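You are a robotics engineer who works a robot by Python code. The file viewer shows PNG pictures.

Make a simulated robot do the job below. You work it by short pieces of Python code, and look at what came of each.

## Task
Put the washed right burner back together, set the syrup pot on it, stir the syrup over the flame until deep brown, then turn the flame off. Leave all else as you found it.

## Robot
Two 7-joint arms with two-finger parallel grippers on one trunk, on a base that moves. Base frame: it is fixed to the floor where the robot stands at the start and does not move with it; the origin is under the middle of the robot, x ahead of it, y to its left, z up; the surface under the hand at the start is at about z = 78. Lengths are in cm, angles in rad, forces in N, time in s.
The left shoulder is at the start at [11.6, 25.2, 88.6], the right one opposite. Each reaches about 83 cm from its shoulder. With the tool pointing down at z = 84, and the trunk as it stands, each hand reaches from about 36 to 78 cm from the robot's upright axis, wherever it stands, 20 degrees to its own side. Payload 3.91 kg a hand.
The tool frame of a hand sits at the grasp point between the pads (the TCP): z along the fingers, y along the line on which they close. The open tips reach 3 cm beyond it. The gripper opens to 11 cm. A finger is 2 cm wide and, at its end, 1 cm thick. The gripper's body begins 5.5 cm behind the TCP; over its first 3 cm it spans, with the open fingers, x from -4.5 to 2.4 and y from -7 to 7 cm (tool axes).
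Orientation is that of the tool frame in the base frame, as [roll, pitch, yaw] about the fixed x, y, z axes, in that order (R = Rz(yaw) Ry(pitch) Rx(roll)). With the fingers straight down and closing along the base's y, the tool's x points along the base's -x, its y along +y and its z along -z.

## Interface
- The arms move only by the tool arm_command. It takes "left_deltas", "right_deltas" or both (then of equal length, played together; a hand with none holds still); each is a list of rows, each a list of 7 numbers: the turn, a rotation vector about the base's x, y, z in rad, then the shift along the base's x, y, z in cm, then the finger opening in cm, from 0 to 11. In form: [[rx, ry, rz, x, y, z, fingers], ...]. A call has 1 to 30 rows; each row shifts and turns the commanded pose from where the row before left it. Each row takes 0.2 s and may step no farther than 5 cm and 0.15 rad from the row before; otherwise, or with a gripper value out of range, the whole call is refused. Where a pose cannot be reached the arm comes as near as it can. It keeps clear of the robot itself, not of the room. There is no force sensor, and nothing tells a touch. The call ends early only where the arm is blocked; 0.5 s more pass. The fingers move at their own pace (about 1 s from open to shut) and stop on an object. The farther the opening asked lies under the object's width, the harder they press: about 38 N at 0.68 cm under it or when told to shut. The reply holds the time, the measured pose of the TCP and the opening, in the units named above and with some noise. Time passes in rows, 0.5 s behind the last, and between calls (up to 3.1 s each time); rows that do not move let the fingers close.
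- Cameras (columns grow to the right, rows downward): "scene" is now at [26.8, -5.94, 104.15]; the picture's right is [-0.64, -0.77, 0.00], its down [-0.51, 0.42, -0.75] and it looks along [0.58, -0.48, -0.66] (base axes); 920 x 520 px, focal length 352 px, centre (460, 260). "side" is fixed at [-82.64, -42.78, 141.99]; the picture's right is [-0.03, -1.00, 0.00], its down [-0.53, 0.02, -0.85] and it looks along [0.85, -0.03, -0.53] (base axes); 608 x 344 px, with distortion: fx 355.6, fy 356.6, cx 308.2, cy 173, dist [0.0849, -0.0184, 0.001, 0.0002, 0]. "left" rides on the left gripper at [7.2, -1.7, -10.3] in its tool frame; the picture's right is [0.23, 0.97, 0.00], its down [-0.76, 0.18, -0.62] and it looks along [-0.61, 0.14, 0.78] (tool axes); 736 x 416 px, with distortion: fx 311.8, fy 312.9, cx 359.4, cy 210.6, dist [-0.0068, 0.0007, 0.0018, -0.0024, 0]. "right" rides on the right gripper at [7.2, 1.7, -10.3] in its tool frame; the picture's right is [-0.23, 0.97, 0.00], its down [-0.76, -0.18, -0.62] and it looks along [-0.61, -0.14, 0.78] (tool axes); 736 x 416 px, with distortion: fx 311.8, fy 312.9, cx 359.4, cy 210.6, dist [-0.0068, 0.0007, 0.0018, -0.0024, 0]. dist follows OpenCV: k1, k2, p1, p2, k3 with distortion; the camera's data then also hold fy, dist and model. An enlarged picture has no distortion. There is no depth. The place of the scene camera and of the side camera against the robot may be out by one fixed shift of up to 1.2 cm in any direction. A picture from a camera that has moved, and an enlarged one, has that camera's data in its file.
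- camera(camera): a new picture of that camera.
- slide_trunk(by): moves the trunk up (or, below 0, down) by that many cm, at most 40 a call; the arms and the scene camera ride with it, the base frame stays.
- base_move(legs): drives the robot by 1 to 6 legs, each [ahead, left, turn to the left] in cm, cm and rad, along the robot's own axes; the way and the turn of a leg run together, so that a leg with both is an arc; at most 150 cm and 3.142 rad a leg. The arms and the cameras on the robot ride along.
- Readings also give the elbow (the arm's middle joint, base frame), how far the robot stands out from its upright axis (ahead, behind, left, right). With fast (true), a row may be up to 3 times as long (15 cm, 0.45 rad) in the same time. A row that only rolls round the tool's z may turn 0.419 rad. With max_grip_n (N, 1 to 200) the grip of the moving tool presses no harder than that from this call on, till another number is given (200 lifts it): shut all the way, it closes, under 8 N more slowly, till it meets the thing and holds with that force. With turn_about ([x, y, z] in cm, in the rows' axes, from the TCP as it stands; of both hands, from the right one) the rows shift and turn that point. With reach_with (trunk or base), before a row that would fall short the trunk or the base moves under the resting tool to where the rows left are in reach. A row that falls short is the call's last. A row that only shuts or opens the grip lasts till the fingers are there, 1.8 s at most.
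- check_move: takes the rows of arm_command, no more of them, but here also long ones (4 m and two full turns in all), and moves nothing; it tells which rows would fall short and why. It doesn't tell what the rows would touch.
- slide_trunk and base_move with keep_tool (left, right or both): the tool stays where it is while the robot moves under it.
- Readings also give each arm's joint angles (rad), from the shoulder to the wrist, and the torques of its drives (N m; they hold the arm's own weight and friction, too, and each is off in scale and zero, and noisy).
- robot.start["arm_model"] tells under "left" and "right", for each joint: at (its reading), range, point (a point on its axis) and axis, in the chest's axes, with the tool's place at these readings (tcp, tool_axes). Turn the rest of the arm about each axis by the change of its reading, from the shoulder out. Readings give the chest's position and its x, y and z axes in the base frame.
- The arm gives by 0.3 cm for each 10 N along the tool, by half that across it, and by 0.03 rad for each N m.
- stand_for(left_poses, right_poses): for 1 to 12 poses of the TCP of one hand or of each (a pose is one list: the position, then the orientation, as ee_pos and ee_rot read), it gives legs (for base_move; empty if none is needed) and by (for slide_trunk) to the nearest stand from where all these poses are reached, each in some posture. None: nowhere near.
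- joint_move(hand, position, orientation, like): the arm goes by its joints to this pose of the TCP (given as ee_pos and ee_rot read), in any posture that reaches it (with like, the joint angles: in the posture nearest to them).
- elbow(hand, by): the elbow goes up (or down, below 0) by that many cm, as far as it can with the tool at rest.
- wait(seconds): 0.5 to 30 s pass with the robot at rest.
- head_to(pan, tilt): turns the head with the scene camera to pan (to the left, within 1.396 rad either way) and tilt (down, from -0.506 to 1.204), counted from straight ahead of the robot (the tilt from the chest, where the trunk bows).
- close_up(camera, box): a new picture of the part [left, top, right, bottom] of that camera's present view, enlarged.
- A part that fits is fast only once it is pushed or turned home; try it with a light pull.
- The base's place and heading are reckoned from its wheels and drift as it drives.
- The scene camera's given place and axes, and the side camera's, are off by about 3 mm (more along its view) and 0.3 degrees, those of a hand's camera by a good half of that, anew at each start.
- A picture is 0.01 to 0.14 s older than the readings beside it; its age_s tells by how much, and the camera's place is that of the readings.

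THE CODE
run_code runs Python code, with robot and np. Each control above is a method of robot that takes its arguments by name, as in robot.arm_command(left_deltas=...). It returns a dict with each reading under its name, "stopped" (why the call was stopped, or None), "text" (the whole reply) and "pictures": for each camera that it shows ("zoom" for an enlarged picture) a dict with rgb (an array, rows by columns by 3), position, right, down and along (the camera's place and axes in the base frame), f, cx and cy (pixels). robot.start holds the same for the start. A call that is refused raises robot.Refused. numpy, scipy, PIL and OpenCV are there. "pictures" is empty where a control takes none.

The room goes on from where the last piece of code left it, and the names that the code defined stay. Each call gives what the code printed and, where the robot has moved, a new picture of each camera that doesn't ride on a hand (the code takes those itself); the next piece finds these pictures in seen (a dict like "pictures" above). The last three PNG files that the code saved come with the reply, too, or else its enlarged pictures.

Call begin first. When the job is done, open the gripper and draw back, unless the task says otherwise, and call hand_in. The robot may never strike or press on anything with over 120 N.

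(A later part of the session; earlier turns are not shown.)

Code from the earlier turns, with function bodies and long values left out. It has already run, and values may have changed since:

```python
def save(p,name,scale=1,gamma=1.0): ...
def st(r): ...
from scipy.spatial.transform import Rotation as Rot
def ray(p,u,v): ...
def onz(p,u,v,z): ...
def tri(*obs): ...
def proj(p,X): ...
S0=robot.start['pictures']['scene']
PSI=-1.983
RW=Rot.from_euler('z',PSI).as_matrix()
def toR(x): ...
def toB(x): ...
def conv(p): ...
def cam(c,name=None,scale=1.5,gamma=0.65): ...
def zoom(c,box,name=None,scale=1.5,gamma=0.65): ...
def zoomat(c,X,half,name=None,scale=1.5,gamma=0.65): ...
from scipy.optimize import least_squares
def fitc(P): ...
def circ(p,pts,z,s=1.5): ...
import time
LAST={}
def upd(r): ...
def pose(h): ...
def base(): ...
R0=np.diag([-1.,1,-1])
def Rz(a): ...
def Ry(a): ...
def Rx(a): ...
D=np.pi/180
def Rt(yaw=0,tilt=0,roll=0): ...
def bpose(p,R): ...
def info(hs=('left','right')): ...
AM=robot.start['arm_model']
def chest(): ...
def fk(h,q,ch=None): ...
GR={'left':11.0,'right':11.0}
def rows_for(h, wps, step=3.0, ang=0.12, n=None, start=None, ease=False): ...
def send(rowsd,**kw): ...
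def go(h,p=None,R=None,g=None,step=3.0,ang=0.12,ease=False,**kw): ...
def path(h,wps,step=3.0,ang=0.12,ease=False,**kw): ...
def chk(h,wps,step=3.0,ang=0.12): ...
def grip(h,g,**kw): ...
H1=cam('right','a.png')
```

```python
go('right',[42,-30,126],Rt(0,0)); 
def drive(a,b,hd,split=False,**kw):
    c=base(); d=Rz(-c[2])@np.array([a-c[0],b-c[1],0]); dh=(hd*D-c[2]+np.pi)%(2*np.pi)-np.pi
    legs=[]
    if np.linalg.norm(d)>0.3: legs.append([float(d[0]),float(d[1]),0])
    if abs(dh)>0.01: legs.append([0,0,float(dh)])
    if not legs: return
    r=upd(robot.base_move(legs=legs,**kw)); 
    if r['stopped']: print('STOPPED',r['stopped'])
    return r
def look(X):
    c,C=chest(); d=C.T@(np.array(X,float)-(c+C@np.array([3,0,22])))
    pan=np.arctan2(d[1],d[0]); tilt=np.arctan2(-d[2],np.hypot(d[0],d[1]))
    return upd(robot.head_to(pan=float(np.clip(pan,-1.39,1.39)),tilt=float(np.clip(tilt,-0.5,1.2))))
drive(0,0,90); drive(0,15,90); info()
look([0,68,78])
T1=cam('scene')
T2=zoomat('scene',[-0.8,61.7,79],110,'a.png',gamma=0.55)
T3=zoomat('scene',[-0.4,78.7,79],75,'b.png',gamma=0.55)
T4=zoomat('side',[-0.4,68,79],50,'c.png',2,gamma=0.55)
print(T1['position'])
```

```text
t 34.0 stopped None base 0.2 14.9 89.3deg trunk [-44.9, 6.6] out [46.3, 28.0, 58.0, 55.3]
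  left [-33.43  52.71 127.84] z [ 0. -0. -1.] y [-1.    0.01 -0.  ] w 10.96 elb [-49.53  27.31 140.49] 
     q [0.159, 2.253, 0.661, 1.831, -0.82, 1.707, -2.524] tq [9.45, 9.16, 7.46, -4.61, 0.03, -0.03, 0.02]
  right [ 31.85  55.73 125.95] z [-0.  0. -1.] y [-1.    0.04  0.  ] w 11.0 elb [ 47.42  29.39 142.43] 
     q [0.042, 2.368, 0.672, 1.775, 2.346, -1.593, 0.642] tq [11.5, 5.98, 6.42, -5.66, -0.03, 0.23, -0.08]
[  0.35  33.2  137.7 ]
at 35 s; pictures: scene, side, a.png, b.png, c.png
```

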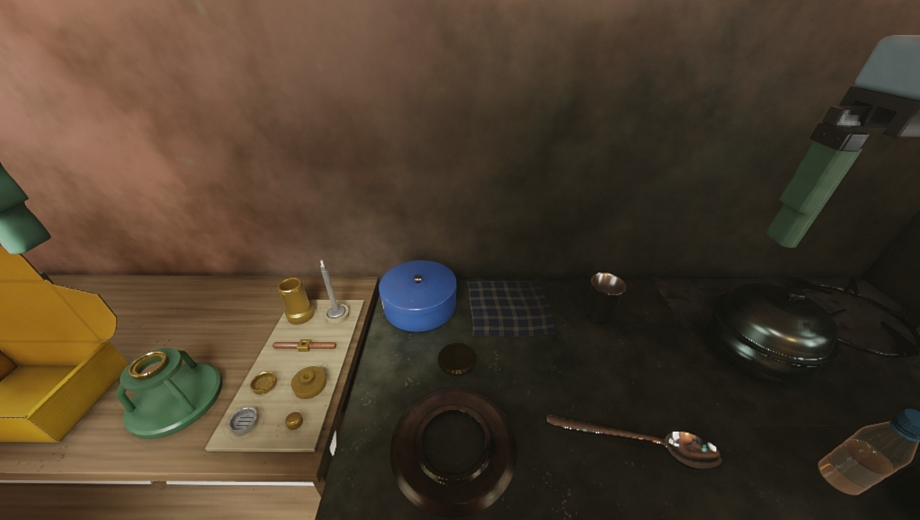

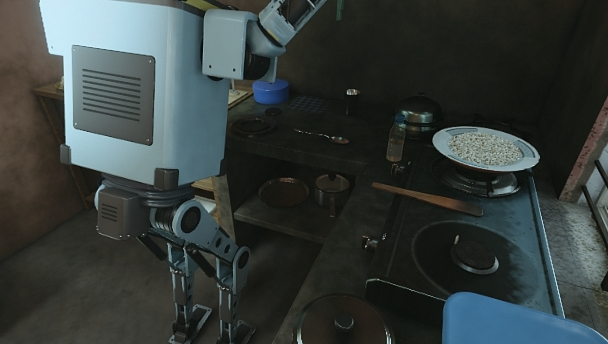

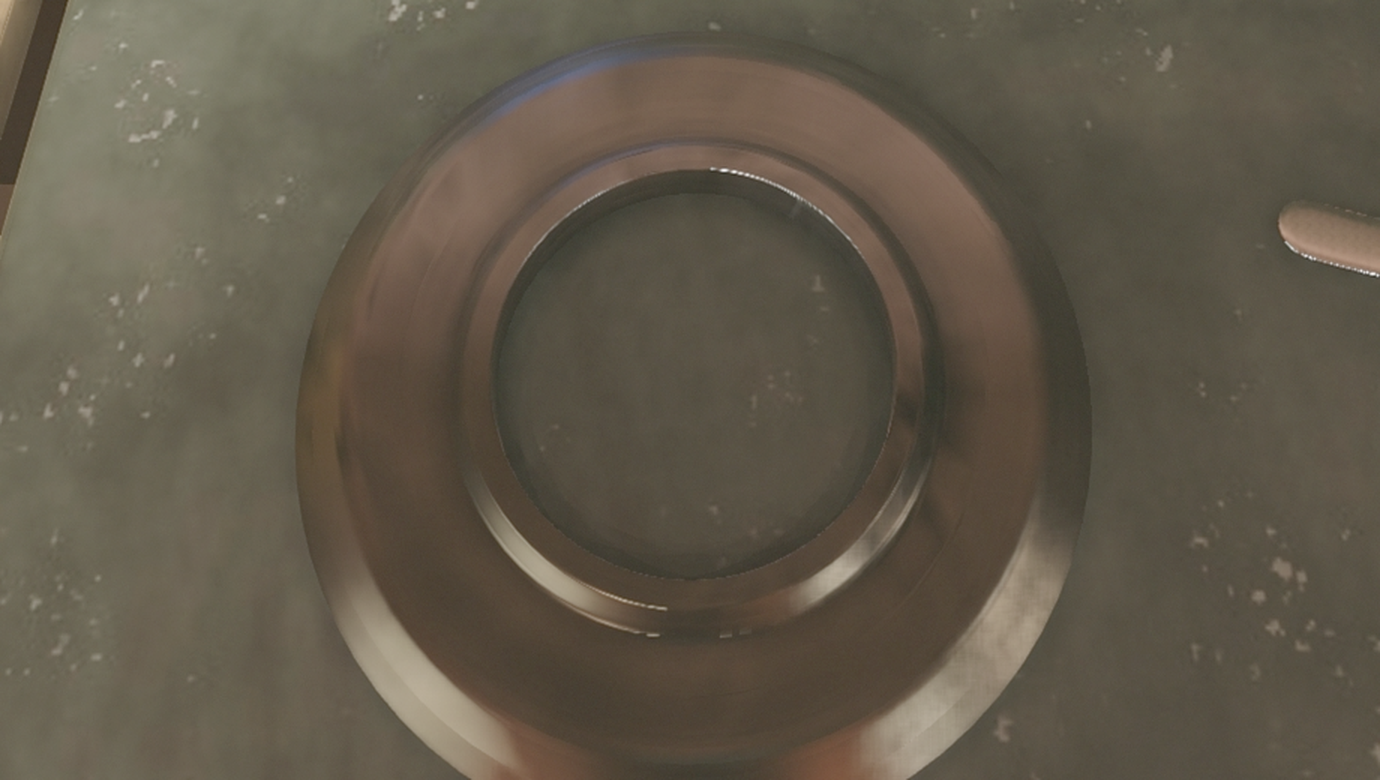

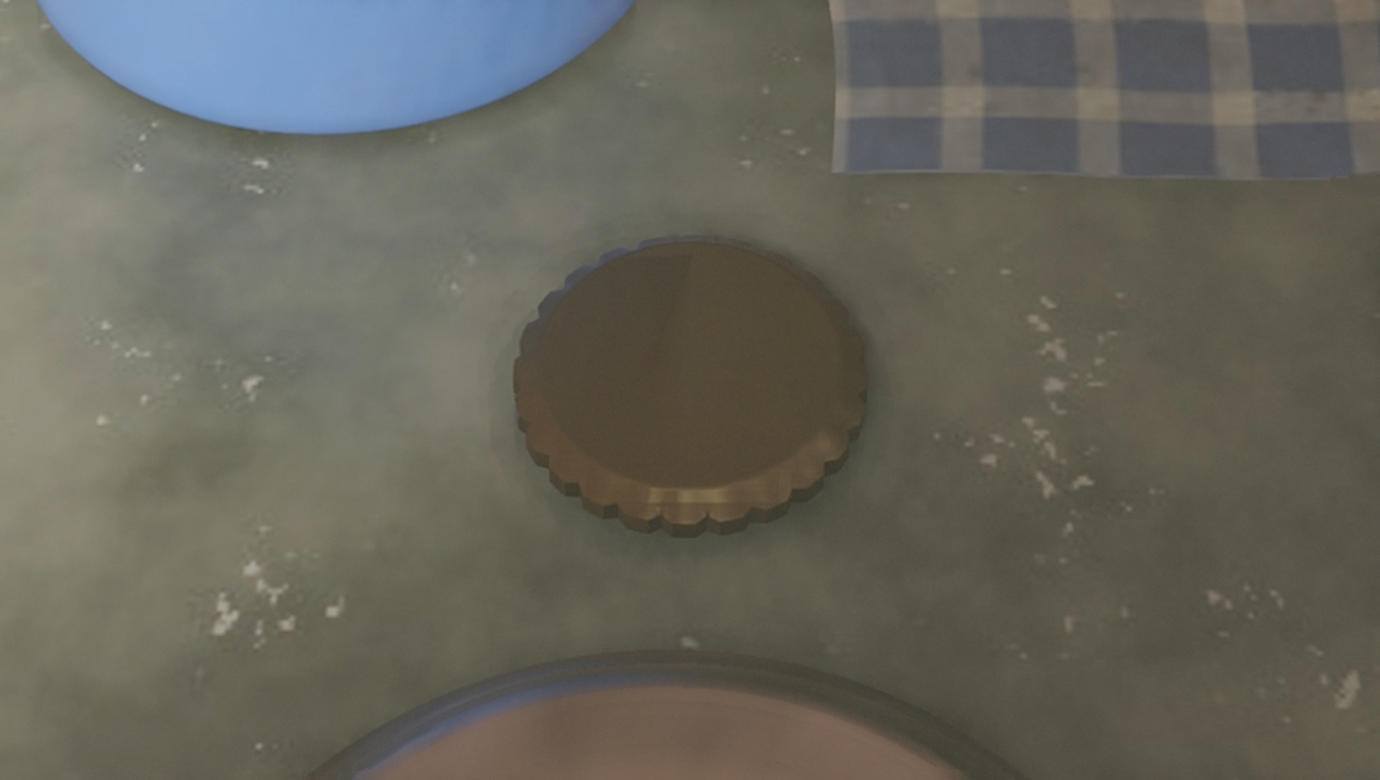

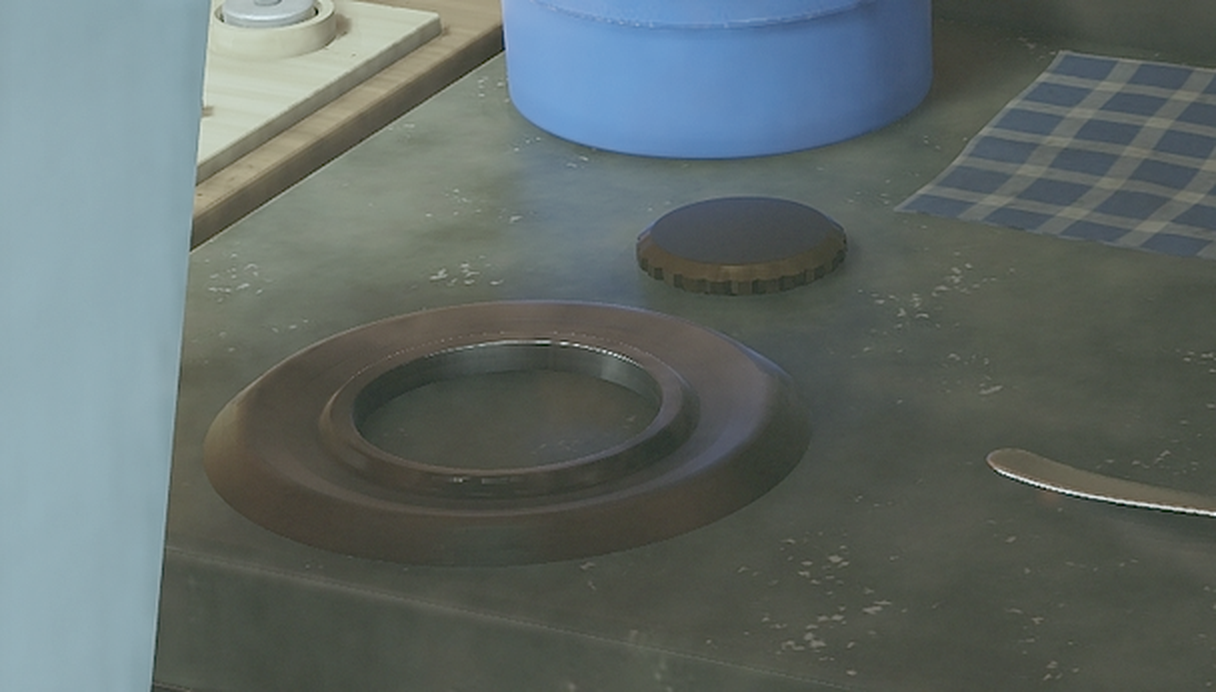

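```python
def fit3(obs,x0):
    # obs: list of (pic, pts, scale); fit horizontal circle (a,b,z,r)
    def res(x):
        return np.concatenate([[np.linalg.norm(onz(p,u/s,v/s,x[2])[:2]-x[:2])-x[3] for u,v in pts] for p,pts,s in obs])
    s=least_squares(res,x0); return s.x, round(float(np.abs(s.fun).max()),2)
ti=[(493,370),(897,370),(695,169),(692,580),(530,255),(830,222),(560,533),(840,522)]
to=[(295,440),(1092,440),(695,31),(470,778),(912,778),(345,243)]
for z in (78,78.5,79,79.5): print(z,circ(T2,ti,z),circ(T2,to,z))
print('side',circ(T4,[(204,455),(812,425),(480,567),(300,543),(700,527)],78,2),circ(T4,[(353,415),(663,402),(520,340),(490,470)],79.5,2))
print('inner wall',circ(T4,[(353,415),(663,402),(520,340),(490,470)],79.5,2)[0], [circ(T4,[(530,368),(440,379),(620,385),(385,402)],z,2) for z in (78,78.3)])
cb=[(513,378),(867,378),(685,527),(570,485),(800,492),(690,236)]
ct=[(690,241),(690,488),(534,370),(847,365)]
for z in (78.5,79,79.3): print(z,circ(T3,cb,z),circ(T3,ct,z))
# heights from side view
for v in (197,264,281,295): 
    o,d=ray(T4,742/2,v/2); print(v,[ (onz(T4,742/2,v/2,z)).round(2) for z in (78,79)])
print('counter z',tri((T3,834/1.5,173/1.5),(T4,896/2,211/2),(S0,411,145)), tri((T2,1280/1.5,225/1.5),(T4,987/2,460/2),(S0,528,194)))
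```

```text
78 (array([-0.8 , 62.99]), np.float64(5.472066490016381), np.float64(0.07171806695467708)) (array([-0.81, 62.48]), np.float64(10.54930904932002), np.float64(0.033119375707769905))
78.5 (array([-0.79, 62.74]), np.float64(5.426236787419859), np.float64(0.07111741312780051)) (array([-0.8 , 62.23]), np.float64(10.460956377215211), np.float64(0.03284199400158805))
79 (array([-0.78, 62.49]), np.float64(5.380407084823074), np.float64(0.07051675930103407)) (array([-0.79, 61.99]), np.float64(10.372603705110253), np.float64(0.0325646122956158))
79.5 (array([-0.77, 62.24]), np.float64(5.334577382226914), np.float64(0.06991610547356064)) (array([-0.78, 61.74]), np.float64(10.284251033005319), np.float64(0.03228723058955829))
side (array([-1.27, 62.35]), np.float64(10.565556097999671), np.float64(0.01754537047586524)) (array([-0.8 , 61.66]), np.float64(5.403526435081404), np.float64(0.05481961297626814))
inner wall [-0.8  61.66] [(array([-1.6 , 62.74]), np.float64(5.078350038686372), np.float64(0.014810093400835278)), (array([-1.25, 62.17]), np.float64(5.0545415528040305), np.float64(0.01474066023961651))]
78.5 (array([-0.42, 79.66]), np.float64(3.969338339119906), np.float64(0.05017806099434097)) (array([-0.42, 80.06]), np.float64(3.4783382704182437), np.float64(0.05684436962446204))
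79 (array([-0.41, 79.27]), np.float64(3.935813522066519), np.float64(0.04975425980366399)) (array([-0.41, 79.66]), np.float64(3.448960413405092), np.float64(0.0563642651524745))
79.3 (array([-0.41, 79.04]), np.float64(3.9156986318335814), np.float64(0.049499979089832724)) (array([-0.41, 79.43]), np.float64(3.431333699196342), np.float64(0.05607620246793221))
197 [array([-3.68, 85.22, 78.  ]), array([-2.49, 82.98, 79.  ])]
264 [array([-0.61, 79.1 , 78.  ]), array([ 0.53, 76.95, 79.  ])]
281 [array([ 0.14, 77.62, 78.  ]), array([ 1.27, 75.49, 79.  ])]
295 [array([ 0.75, 76.41, 78.  ]), array([ 1.87, 74.3 , 79.  ])]
counter z (array([ 2.9 , 85.58, 78.49]), [0.06, 0.21, 0.21]) (array([15.65, 66.16, 78.32]), [0.46, 0.27, 0.43])
at 35 s; pictures: none, as the robot has not moved
```

```python
def onplane(p,u,v,ax,val):
    o,d=ray(p,u,v); return o+d*(val-o[ax])/d[ax]
sd=conv(seen['side'])
print('knee',[onplane(sd,249,255,0,a) for a in (8,12,16)])
print('knee H1',[onz(H1,745/1.5,172/1.5,z) for z in (35,45)],[onz(H1,885/1.5,147/1.5,z) for z in (35,45)])
print('feet',onz(H1,700/1.5,219/1.5,2),onz(H1,790/1.5,197/1.5,2))
upd(robot.slide_trunk(by=-8)); info()
chk('right',[([-0.8,62.5,100],Rt(90,0)),([-0.8,62.5,81],None)])
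chk('left',[([-0.4,79.3,100],Rt(90,0)),([-0.4,79.3,81],None)])
```

```text
knee [array([ 8.  , 34.18, 32.52]), array([12.  , 28.41, 39.33]), array([16.  , 22.64, 46.14])]
knee H1 [array([ 8.56, -8.02, 35.  ]), array([ 11.02, -11.28,  45.  ])] [array([ 9.38, 18.51, 35.  ]), array([11.76, 12.58, 45.  ])]
feet [ 10.53 -11.1    2.  ] [ 9.47 12.75  2.  ]
t 36.9 stopped None base 0.2 14.9 89.3deg trunk [-36.9, 14.6] out [46.4, 30.1, 59.3, 55.8]
  left [-33.48  52.85 119.87] z [-0. -0. -1.] y [-1.    0.01  0.  ] w 10.96 elb [-50.69  28.94 130.55] 
     q [0.318, 2.183, 0.742, 1.881, -0.831, 1.78, -2.456] tq [8.4, 9.34, 7.72, -4.17, -0.02, -0.08, 0.08]
  right [ 31.91  55.8  118.11] z [-0. -0. -1.] y [-1.    0.04  0.  ] w 11.0 elb [ 47.98  29.7  133.74] 
     q [0.264, 2.346, 0.653, 1.833, 2.368, -1.611, 0.665] tq [10.45, 6.15, 6.24, -5.73, -0.03, 0.22, -0.06]
right hand would fall short: row 8, 9, 10, 11, 12, 13 (row 8: joint 2 at its end (1 is at the shoulder); short by 1.7 cm and 0.0 rad; another posture of the arm reaches the last pose; with reach_with the robot looks for a place from which the rows are in reach)
left hand would fall short: row 9, 10, 11, 12, 13, 14, 15, 16 (row 9: joint 2 at its end (1 is at the shoulder); short by 1.1 cm and 0.0 rad; another posture of the arm reaches the last pose; with reach_with the robot looks for a place from which the rows are in reach)
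at 37 s; pictures: scene, side
```

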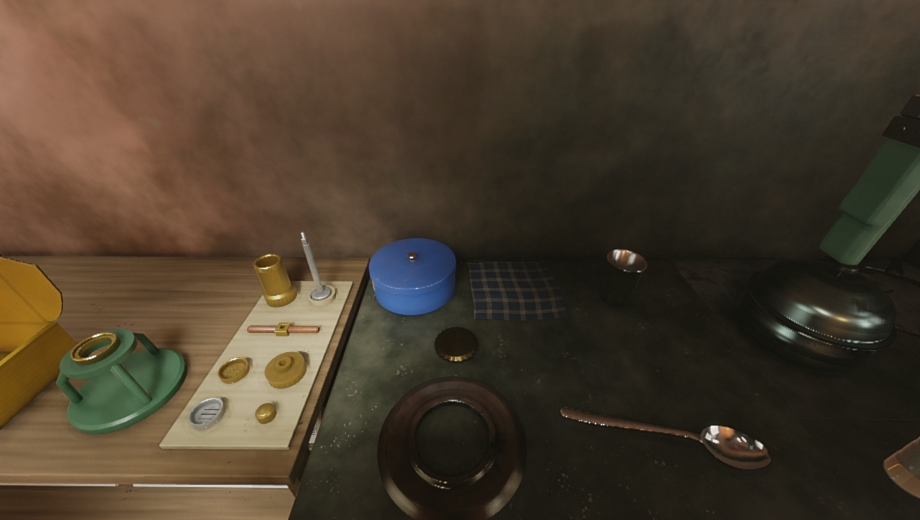

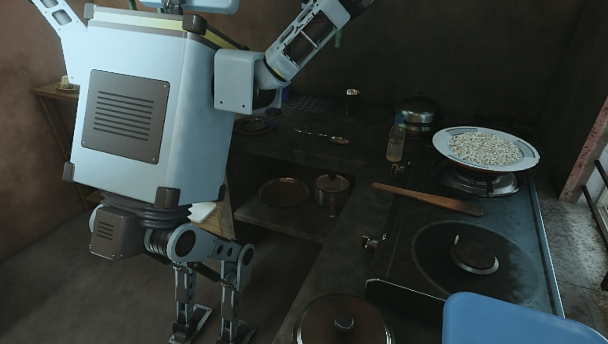

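```python
def ik(h,p,R,q0,ch=None,w=0.0):
    lo,hi=np.array(AM[h]['range']).T; ch=ch or chest(); q0=np.clip(q0,lo+1e-3,hi-1e-3); mid=(lo+hi)/2
    def res(q):
        t,Rr,_=fk(h,q,ch)
        return np.r_[(t-p),30*Rot.from_matrix(Rr@R.T).as_rotvec(),w*((q-mid)/((hi-lo)/2))**3]
    s=least_squares(res,q0,bounds=(lo,hi),max_nfev=60)
    return s.x,float(np.linalg.norm(s.fun[:6])),float(np.minimum(s.x-lo,hi-s.x).min())
def iks(h,p,R,ch=None,n=14,show=True):
    lo,hi=np.array(AM[h]['range']).T; rng=np.random.default_rng(0); out=[]
    for i in range(n):
        q,e,m=ik(h,np.array(p,float),R,rng.uniform(lo,hi),ch,w=0.3)
        if e<0.4 and not any(np.abs(q-o[0]).max()<0.3 for o in out): out.append((q,e,m))
    out.sort(key=lambda o:-o[2])
    if show:
        for q,e,m in out: print('  q',q,'margin %.2f'%m,'elbow',fk(h,q,ch)[2][3])
    return out
t0=time.time()
print('R tray');iks('right',[-0.8,62.5,81],Rt(90,0))
print('R tray hi');iks('right',[-0.8,62.5,100],Rt(90,0))
print('L cap');iks('left',[-0.4,79.3,81],Rt(90,0))
print('L cap');iks('left',[-0.4,79.3,81],Rt(70,0))
print(time.time()-t0, chest())
```

```text
R tray
  q [ 1.93  0.17 -1.69  1.56  1.42 -1.42  1.4 ] margin 0.57 elbow [ 28.59  54.5  104.97]
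  q [ 1.98  0.16 -1.76  1.56 -1.67  1.37 -1.73] margin 0.56 elbow [ 28.35  54.74 106.51]
R tray hi
  q [ 2.35  0.17 -1.64  1.58 -1.31  1.54 -1.76] margin 0.46 elbow [ 28.81  53.81 119.04]
  q [ 2.32  0.18 -1.61  1.58  1.8  -1.58  1.39] margin 0.43 elbow [ 28.87  54.03 118.13]
L cap
  q [ 1.92 -0.1  -1.64  0.6  -1.62  1.41 -2.42] margin 0.30 elbow [-18.1   54.52 105.04]
  q [ 1.88 -0.1  -1.49  0.6   1.37 -1.46  0.71] margin 0.30 elbow [-18.07  54.32 104.  ]
L cap
  q [ 1.88 -0.1  -1.49  0.6   1.37 -1.46  0.36] margin 0.30 elbow [-18.07  54.32 104.  ]
  q [ 1.93 -0.1  -1.64  0.6  -1.61  1.41 -2.77] margin 0.23 elbow [-18.11  54.53 105.08]
3.4295334815979004 (array([  0.44,  20.2 , 111.44]), array([[ 0.01, -1.  ,  0.01],
       [ 0.87,  0.01,  0.49],
       [-0.49,  0.  ,  0.87]]))
at 37 s; pictures: none, as the robot has not moved
```

```python
def jm(h,p,R,like=None):
    b=bpose(p,R); kw={} if like is None else {'like':[float(x) for x in like]}
    r=upd(robot.joint_move(hand=h,position=b[:3],orientation=b[3:],**kw))
    if r['stopped']: print('STOPPED',r['stopped'])
    return r
q,e,m=ik('right',np.array([20,60,112.]),Rt(90,0),np.array([2.35,0.17,-1.64,1.58,-1.31,1.54,-1.76]),w=0.3); print(q,e,m)
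jm('right',[20,60,112],Rt(90,0),q); info(['right'])
q,e,m=ik('left',np.array([-25,60,112.]),Rt(90,0),np.array([2.3,0.1,-1.6,1.6,1.37,-1.46,0.71]),w=0.3); print(q,e,m)
jm('left',[-25,60,112],Rt(90,0),q); info(['left'])
```

```text
[ 2.55  0.73 -1.54  1.83 -1.14  1.8  -2.  ] 0.0030494034579980124 0.20427858778037122
t 44.4 stopped None base 0.2 15.0 89.3deg trunk [-36.9, 14.6] out [50.2, 30.1, 59.3, 52.0]
  right [ 19.97  60.05 112.1 ] z [-0. -0. -1.] y [-1.  0.  0.] w 11.0 elb [ 45.99  46.02 121.28] 
     q [2.484, 0.728, -1.454, 1.829, -1.168, 1.85, -1.976] tq [16.64, -2.42, 8.1, -3.17, -0.04, 0.19, -0.13]
[ 2.55  0.9  -1.53  1.87  1.98 -1.87  1.04] 0.0036143305779486995 0.14077526805160323
t 50.7 stopped None base 0.2 15.0 89.3deg trunk [-36.9, 14.6] out [50.1, 30.2, 56.3, 52.0]
  left [-24.97  59.87 112.03] z [-0.  0. -1.] y [-1.  0.  0.] w 10.96 elb [-48.69  43.73 120.24] 
     q [2.494, 0.892, -1.447, 1.864, 1.96, -1.909, 1.066] tq [13.91, -2.0, 8.33, -2.67, -0.02, -0.08, -0.01]
at 51 s; pictures: scene, side
```

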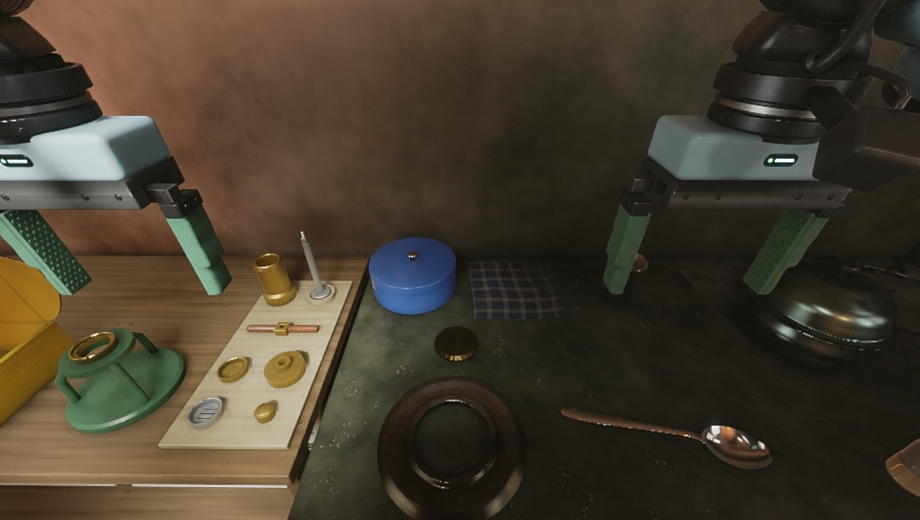

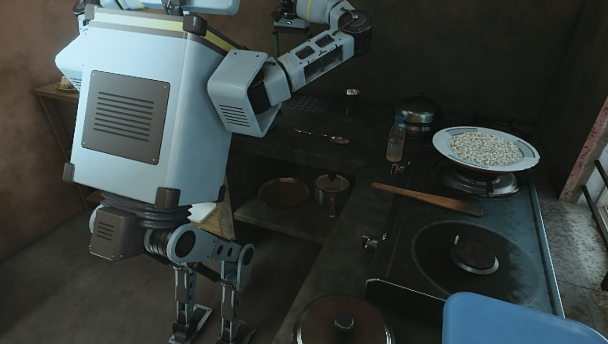

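```python
drive(0,21,90); 
go('right',[-0.8,62.5,100],Rt(90,0),7.0)
go('right',[-0.8,62.5,88],None); info(['right'])
A1=cam('right','a.png',2,0.6)
look([0,66,78]); 
A2=zoomat('scene',[-0.8,66,80],170,'b.png',gamma=0.55)
```

```text
t 56.1 stopped None base 0.2 20.9 90.1deg trunk [-36.7, 14.7] out [49.8, 30.2, 56.2, 35.3]
  right [-0.86 62.52 88.13] z [ 0.  0. -1.] y [-1. -0. -0.] w 6.99 elb [ 29.44  61.43 112.94] 
     q [2.185, 0.215, -1.765, 1.855, -1.527, 1.381, -1.511] tq [18.08, 0.32, 8.5, -1.22, -0.09, 0.1, -0.04]
at 57 s; pictures: scene, side, a.png, b.png
```

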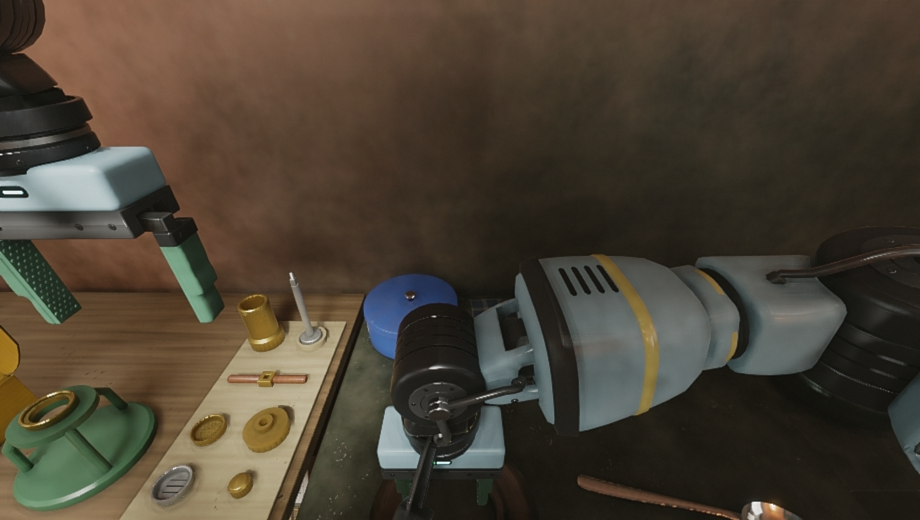

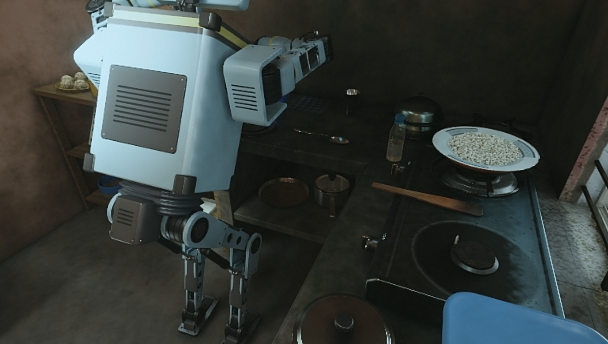

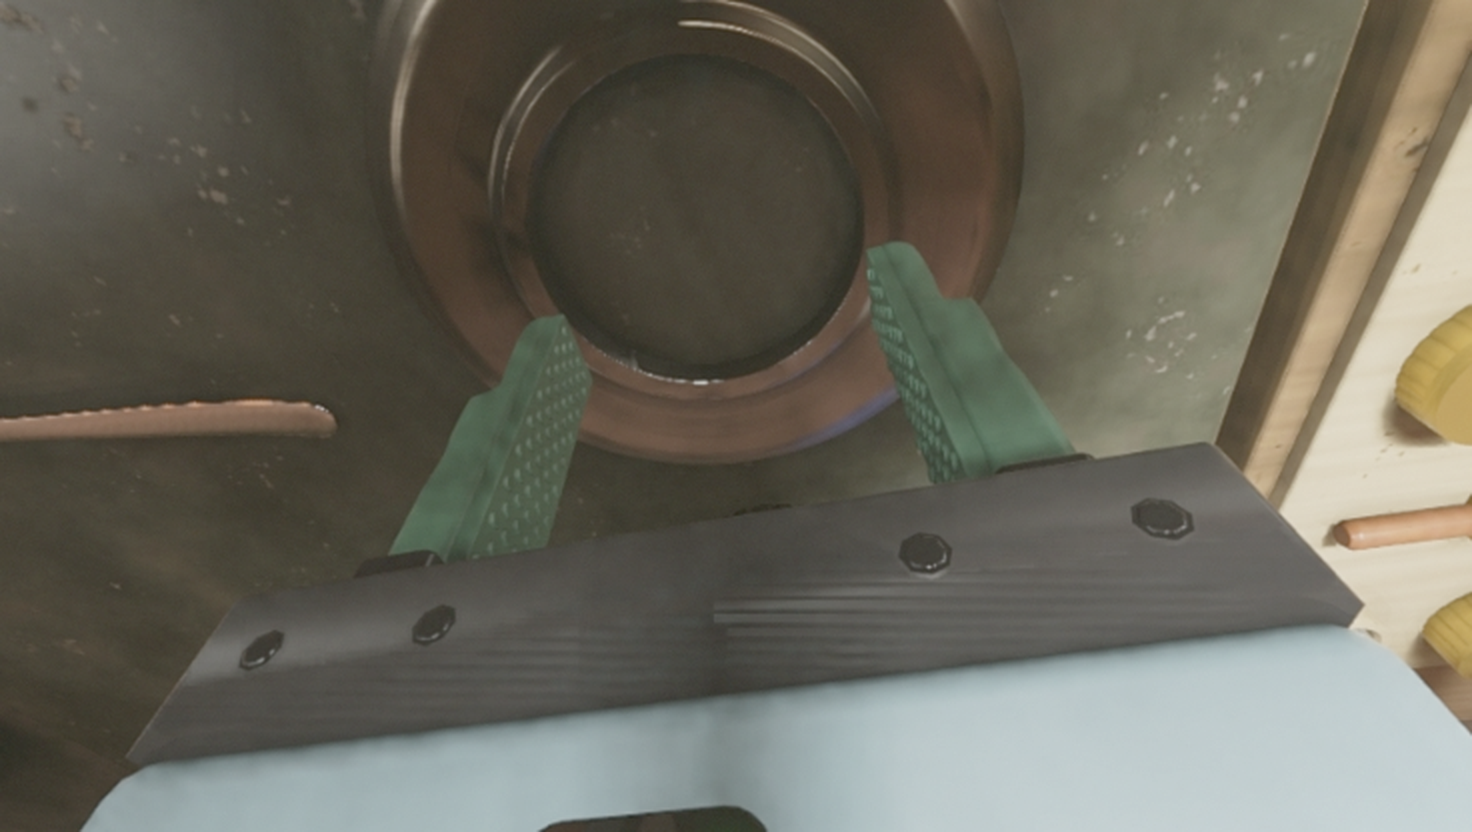

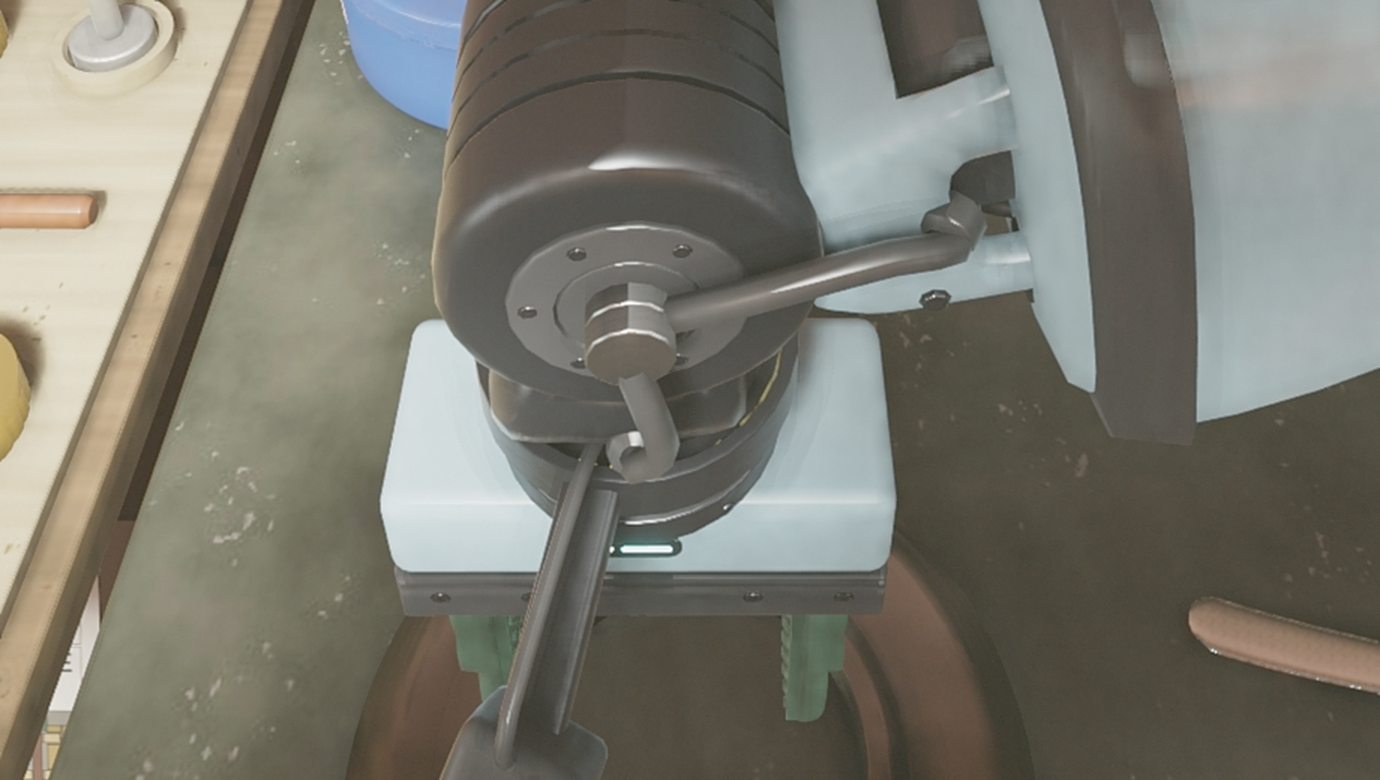

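```python
hi=[(526,225),(863,210),(695,55),(700,381),(575,100),(810,105),(590,340),(810,340)]
for z in (79,79.25,79.5): print(z,circ(A1,hi,z,2))
print(circ(A1,[(1024,130),(720,464),(580,440),(985,280),(368,100),(470,365)],78,2))
def probe(h,d,n,stepc=0.15,thr=0.1,verbose=True):
    d=np.array(d,float); d/=np.linalg.norm(d); p0=pose(h)[0]; 
    for i in range(1,n+1):
        send({h:[[0,0,0]+[float(x) for x in toB(d*stepc)]+[GR[h]]]})
        p=pose(h)[0]; lag=i*stepc-(p-p0)@d
        if verbose: print(i,p,'lag %.2f'%lag,LAST[h+'_joint torques'])
        if lag>thr or LAST['stopped']: return p,lag
    return p,lag
c=circ(A1,hi,79.25,2)[0]
go('right',[c[0],c[1],81.8],Rt(90,0),step=2); info(['right'])
probe('right',[0,0,-1],9,thr=0.15)
```

```text
79 (array([ 0.16, 62.86]), np.float64(5.359747608216297), np.float64(0.06977268605598752))
79.25 (array([ 0.13, 62.76]), np.float64(5.29035677952406), np.float64(0.06886936282924516))
79.5 (array([ 0.09, 62.66]), np.float64(5.220965950831395), np.float64(0.06796603960233227))
(array([ 0.16, 62.88]), np.float64(10.464795336473394), np.float64(0.1575635107637563))
t 58.4 stopped None base 0.2 20.9 90.1deg trunk [-36.7, 14.7] out [49.8, 30.2, 56.2, 35.8]
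  right [ 0.15 62.75 81.7 ] z [ 0.  0. -1.] y [-1. -0. -0.] w 6.99 elb [ 29.54  61.21 109.24] 
     q [2.08, 0.223, -1.85, 1.834, -1.655, 1.304, -1.515] tq [17.44, -0.5, 8.35, -0.14, -0.09, 0.08, -0.03]
1 [ 0.1  62.7  81.69] lag 0.14 [17.36, -0.98, 8.56, -0.77, -0.05, 0.14, -0.11]
2 [ 0.13 62.68 81.44] lag 0.04 [17.37, -1.22, 8.61, -0.17, -0.02, 0.07, -0.07]
3 [ 0.17 62.71 81.25] lag -0.00 [17.13, -1.02, 8.29, -0.79, -0.03, 0.04, -0.09]
4 [ 0.13 62.78 81.05] lag -0.05 [17.05, -0.99, 8.43, -0.75, -0.02, 0.08, -0.06]
5 [ 0.08 62.72 80.99] lag 0.04 [16.38, -0.92, 7.9, -0.5, -0.15, 0.0, -0.15]
6 [ 0.08 62.72 80.98] lag 0.18 [15.11, -1.16, 6.91, -1.06, -0.03, 0.06, -0.11]
at 61 s; pictures: scene, side
```

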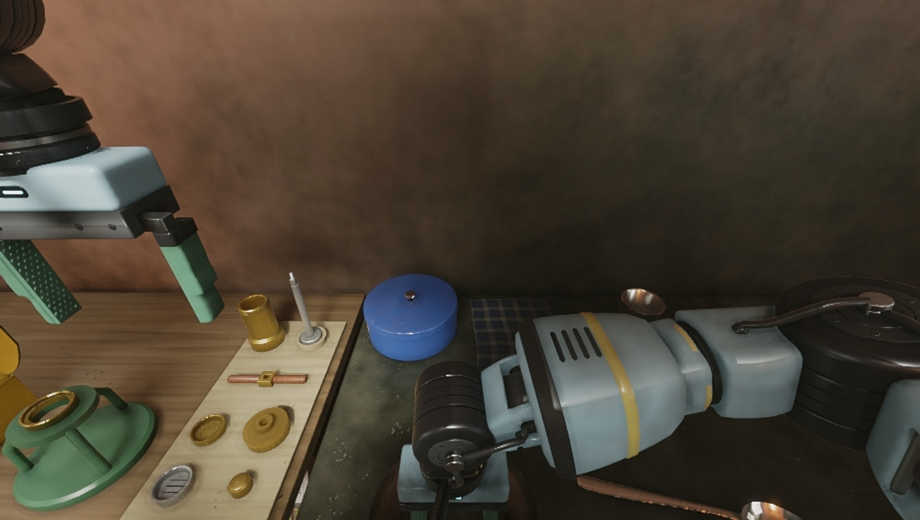

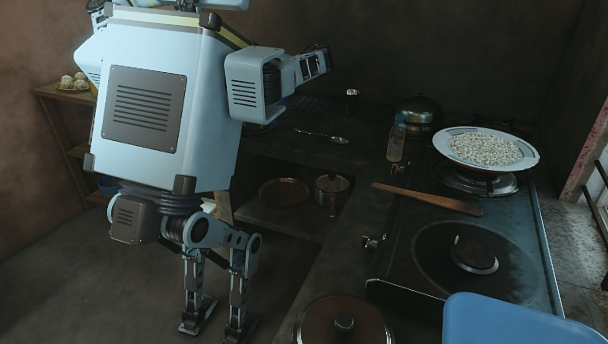

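```python
p=pose('right')[0]
send({'right':[[0,0,0,0,0,0.48,7.0]]}); print(pose('right')[0])
grip('right',8.0); print(LAST['right_gripper_width'])
grip('right',9.2); print(LAST['right_gripper_width'])
upd(robot.wait(seconds=0.5)); info(['right'])
A3=cam('right','a.png',2,0.6)
go('right',pose('right')[0]+[0,0,3],None,step=1); info(['right'])
A4=cam('right','b.png',2,0.6)
```

```text
[ 0.13 62.75 81.31]
8.0
8.69
t 68.2 stopped None base 0.2 20.9 90.1deg trunk [-36.7, 14.7] out [49.8, 30.2, 56.2, 35.7]
  right [ 0.14 62.75 81.33] z [ 0.  0. -1.] y [-1. -0. -0.] w 8.69 elb [ 29.67  61.49 108.54] 
     q [2.073, 0.223, -1.854, 1.831, -1.663, 1.3, -1.517] tq [17.48, -0.62, 8.45, -0.37, -0.02, 0.16, -0.07]
t 69.2 stopped None base 0.2 20.9 90.1deg trunk [-36.7, 14.7] out [49.8, 30.2, 56.2, 36.1]
  right [ 0.24 62.66 84.19] z [ 0.  0. -1.] y [-1. -0. -0.] w 8.69 elb [ 29.91  61.24 110.65] 
     q [2.117, 0.236, -1.81, 1.855, -1.611, 1.34, -1.518] tq [17.7, -1.11, 9.1, -0.81, 0.02, 0.18, -0.09]
at 69 s; pictures: scene, side, a.png, b.png
```

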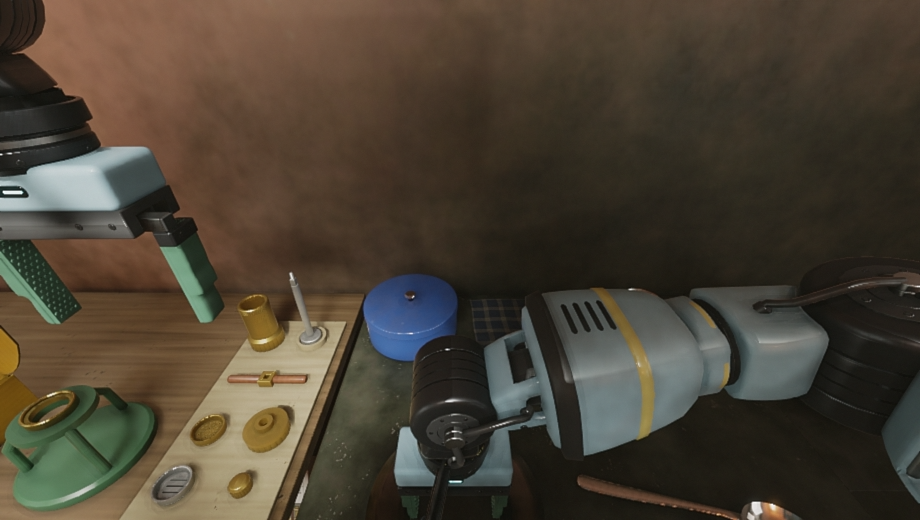

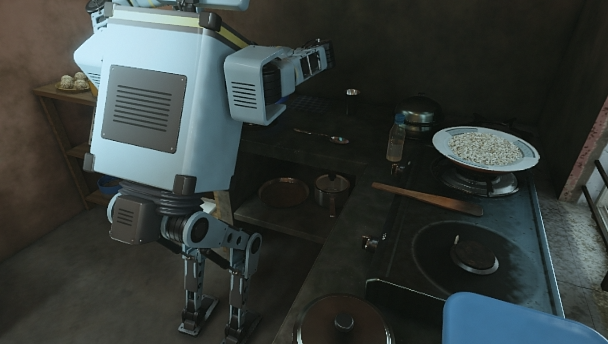

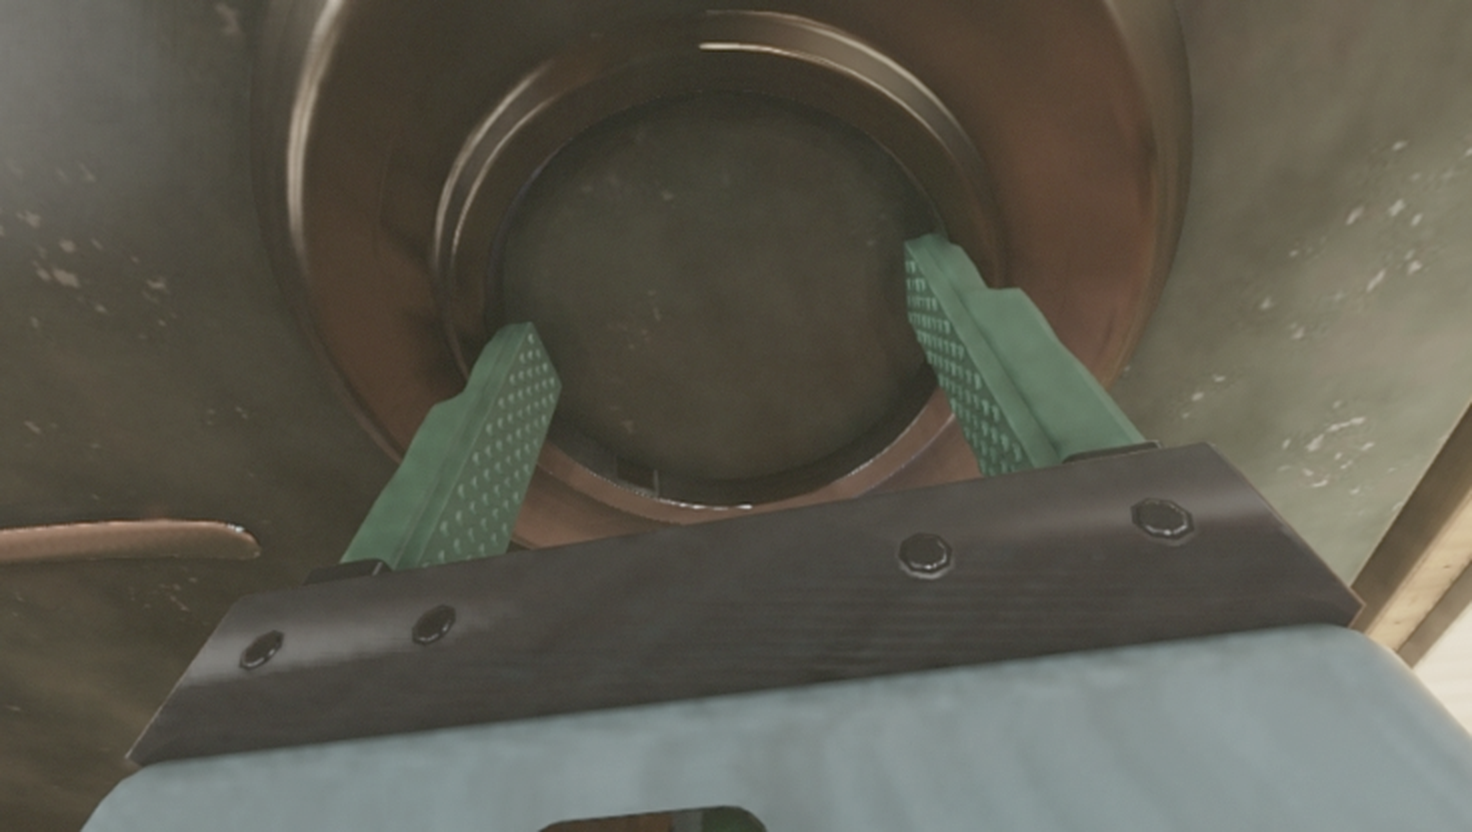

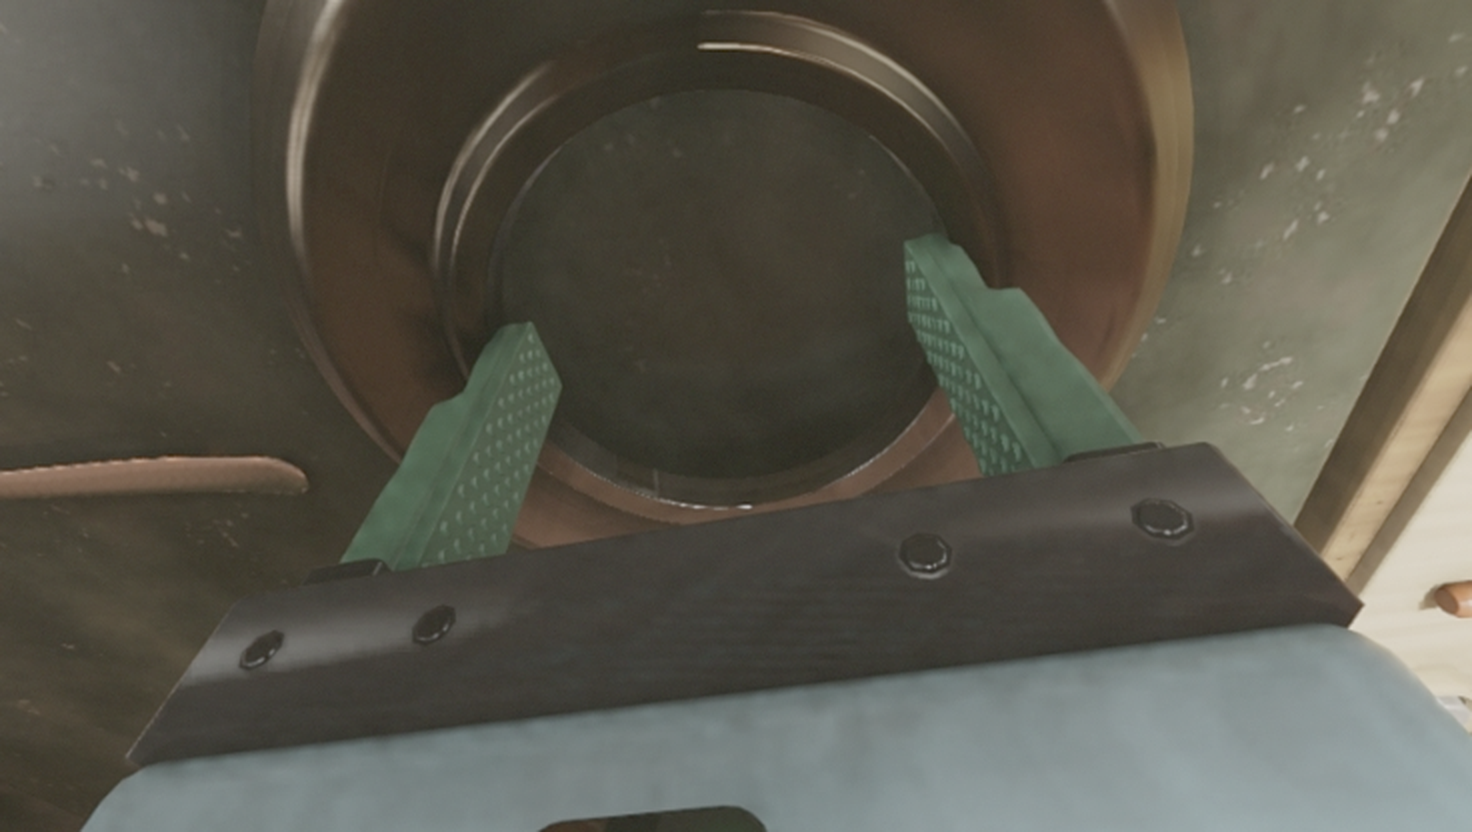

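```python
go('right',[0.2,62.7,96],None,step=2.5,ease=True)
go('right',[26,62,104],None,step=3,ease=True); info(['right'])
chk('left',[([0.5,76,100],Rt(80,0)),([0.5,79.6,81],None)])
go('left',[0.5,76,100],Rt(80,0),10.0); go('left',[0.5,79.6,87],None); info(['left'])
B1=cam('left','a.png',2,0.6)
```

```text
t 74.5 stopped None base 0.2 20.9 90.1deg trunk [-37.1, 14.3] out [49.8, 30.0, 56.3, 58.8]
  right [ 26.04  62.1  103.88] z [-0. -0. -1.] y [-1.  0.  0.] w 8.69 elb [ 52.53  47.08 117.05] 
     q [2.377, 1.033, -1.524, 2.143, -1.269, 1.742, -1.998] tq [13.28, -2.83, 7.73, -2.9, -0.05, 0.15, -0.09]
every row is in reach
t 78.9 stopped None base 0.2 20.9 90.1deg trunk [-37.1, 14.3] out [63.5, 30.1, 31.5, 58.7]
  left [ 0.48 79.49 87.06] z [-0.  0. -1.] y [-0.98  0.17  0.  ] w 9.99 elb [-24.14  61.28 109.7 ] 
     q [2.079, 0.056, -1.723, 1.1, 1.634, -1.436, 0.86] tq [21.09, 1.04, 8.27, -0.86, -0.03, 0.05, 0.01]
at 79 s; pictures: scene, side, a.png
```

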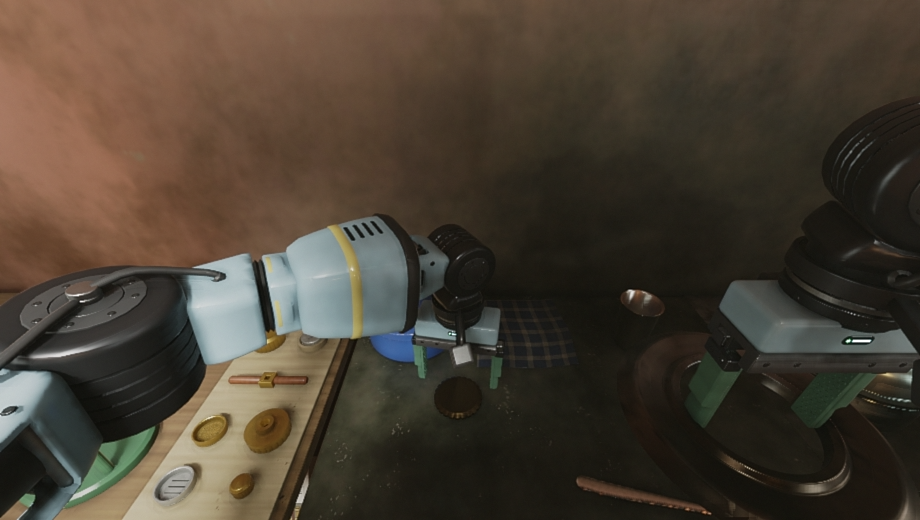

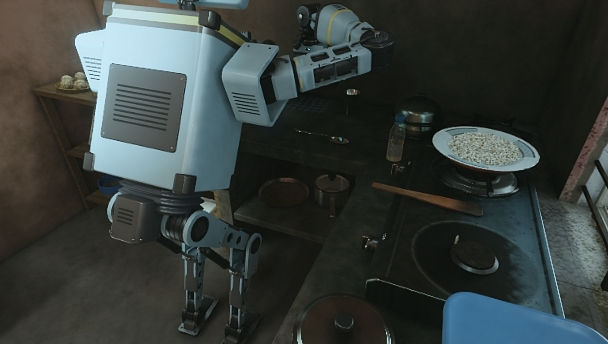

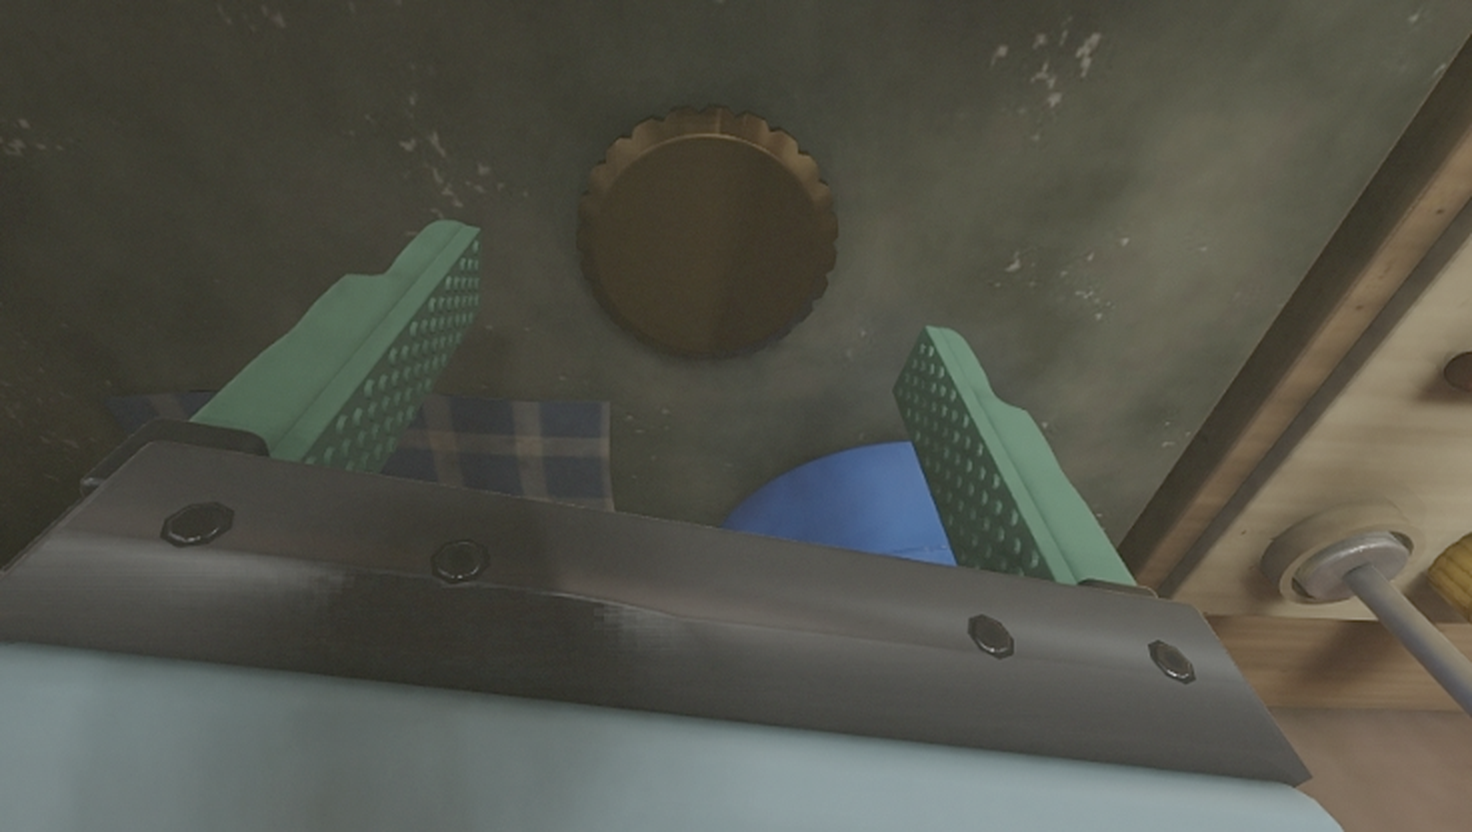

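```python
pts=[(577,235),(837,228),(712,106),(712,360),(610,148),(800,150),(612,320),(815,300)]
for z in (78.3,78.5): print(circ(B1,pts,z,2))
print(circ(B1,[(712,134),(595,230),(825,230),(640,158),(780,158)],79.2,2))
c=circ(B1,pts,78.5,2)[0]
go('left',[c[0],c[1],81.6],Rt(80,0),step=2); info(['left'])
probe('left',[0,0,-1],7,thr=0.16)
send({'left':[[0,0,0,0,0,0.3,10.0]]}); print(pose('left')[0])
```

```text
(array([ 0.78, 80.36]), np.float64(4.161028973893904), np.float64(0.07082826136154807))
(array([ 0.78, 80.27]), np.float64(4.117480789970523), np.float64(0.07008699227391091))
(array([ 0.63, 80.23]), np.float64(3.5653887360477525), np.float64(0.024505732239277656))
t 80.0 stopped None base 0.2 20.9 90.1deg trunk [-37.1, 14.3] out [64.3, 30.1, 31.1, 58.7]
  left [ 0.75 80.23 81.54] z [-0.  0. -1.] y [-0.98  0.17  0.  ] w 9.99 elb [-22.68  61.15 106.86] 
     q [1.991, 0.009, -1.766, 0.988, 1.599, -1.358, 0.806] tq [21.12, 0.37, 8.21, -1.0, 0.01, 0.07, -0.03]
1 [ 0.71 80.31 81.33] lag -0.06 [21.02, 0.06, 7.93, -0.61, 0.01, 0.03, 0.02]
2 [ 0.72 80.42 81.13] lag -0.11 [21.28, -0.04, 7.93, -0.67, 0.01, 0.01, 0.06]
3 [ 0.82 80.36 80.99] lag -0.10 [21.92, 0.69, 8.02, 0.02, 0.03, -0.04, 0.07]
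4 [ 0.82 80.38 80.97] lag 0.03 [20.01, 0.7, 8.15, -0.23, 0.08, 0.07, -0.08]
5 [ 0.81 80.37 80.96] lag 0.17 [17.1, -0.44, 6.62, -0.13, 0.15, -0.11, 0.04]
[ 0.56 80.33 80.9 ]
at 83 s; pictures: scene, side
```

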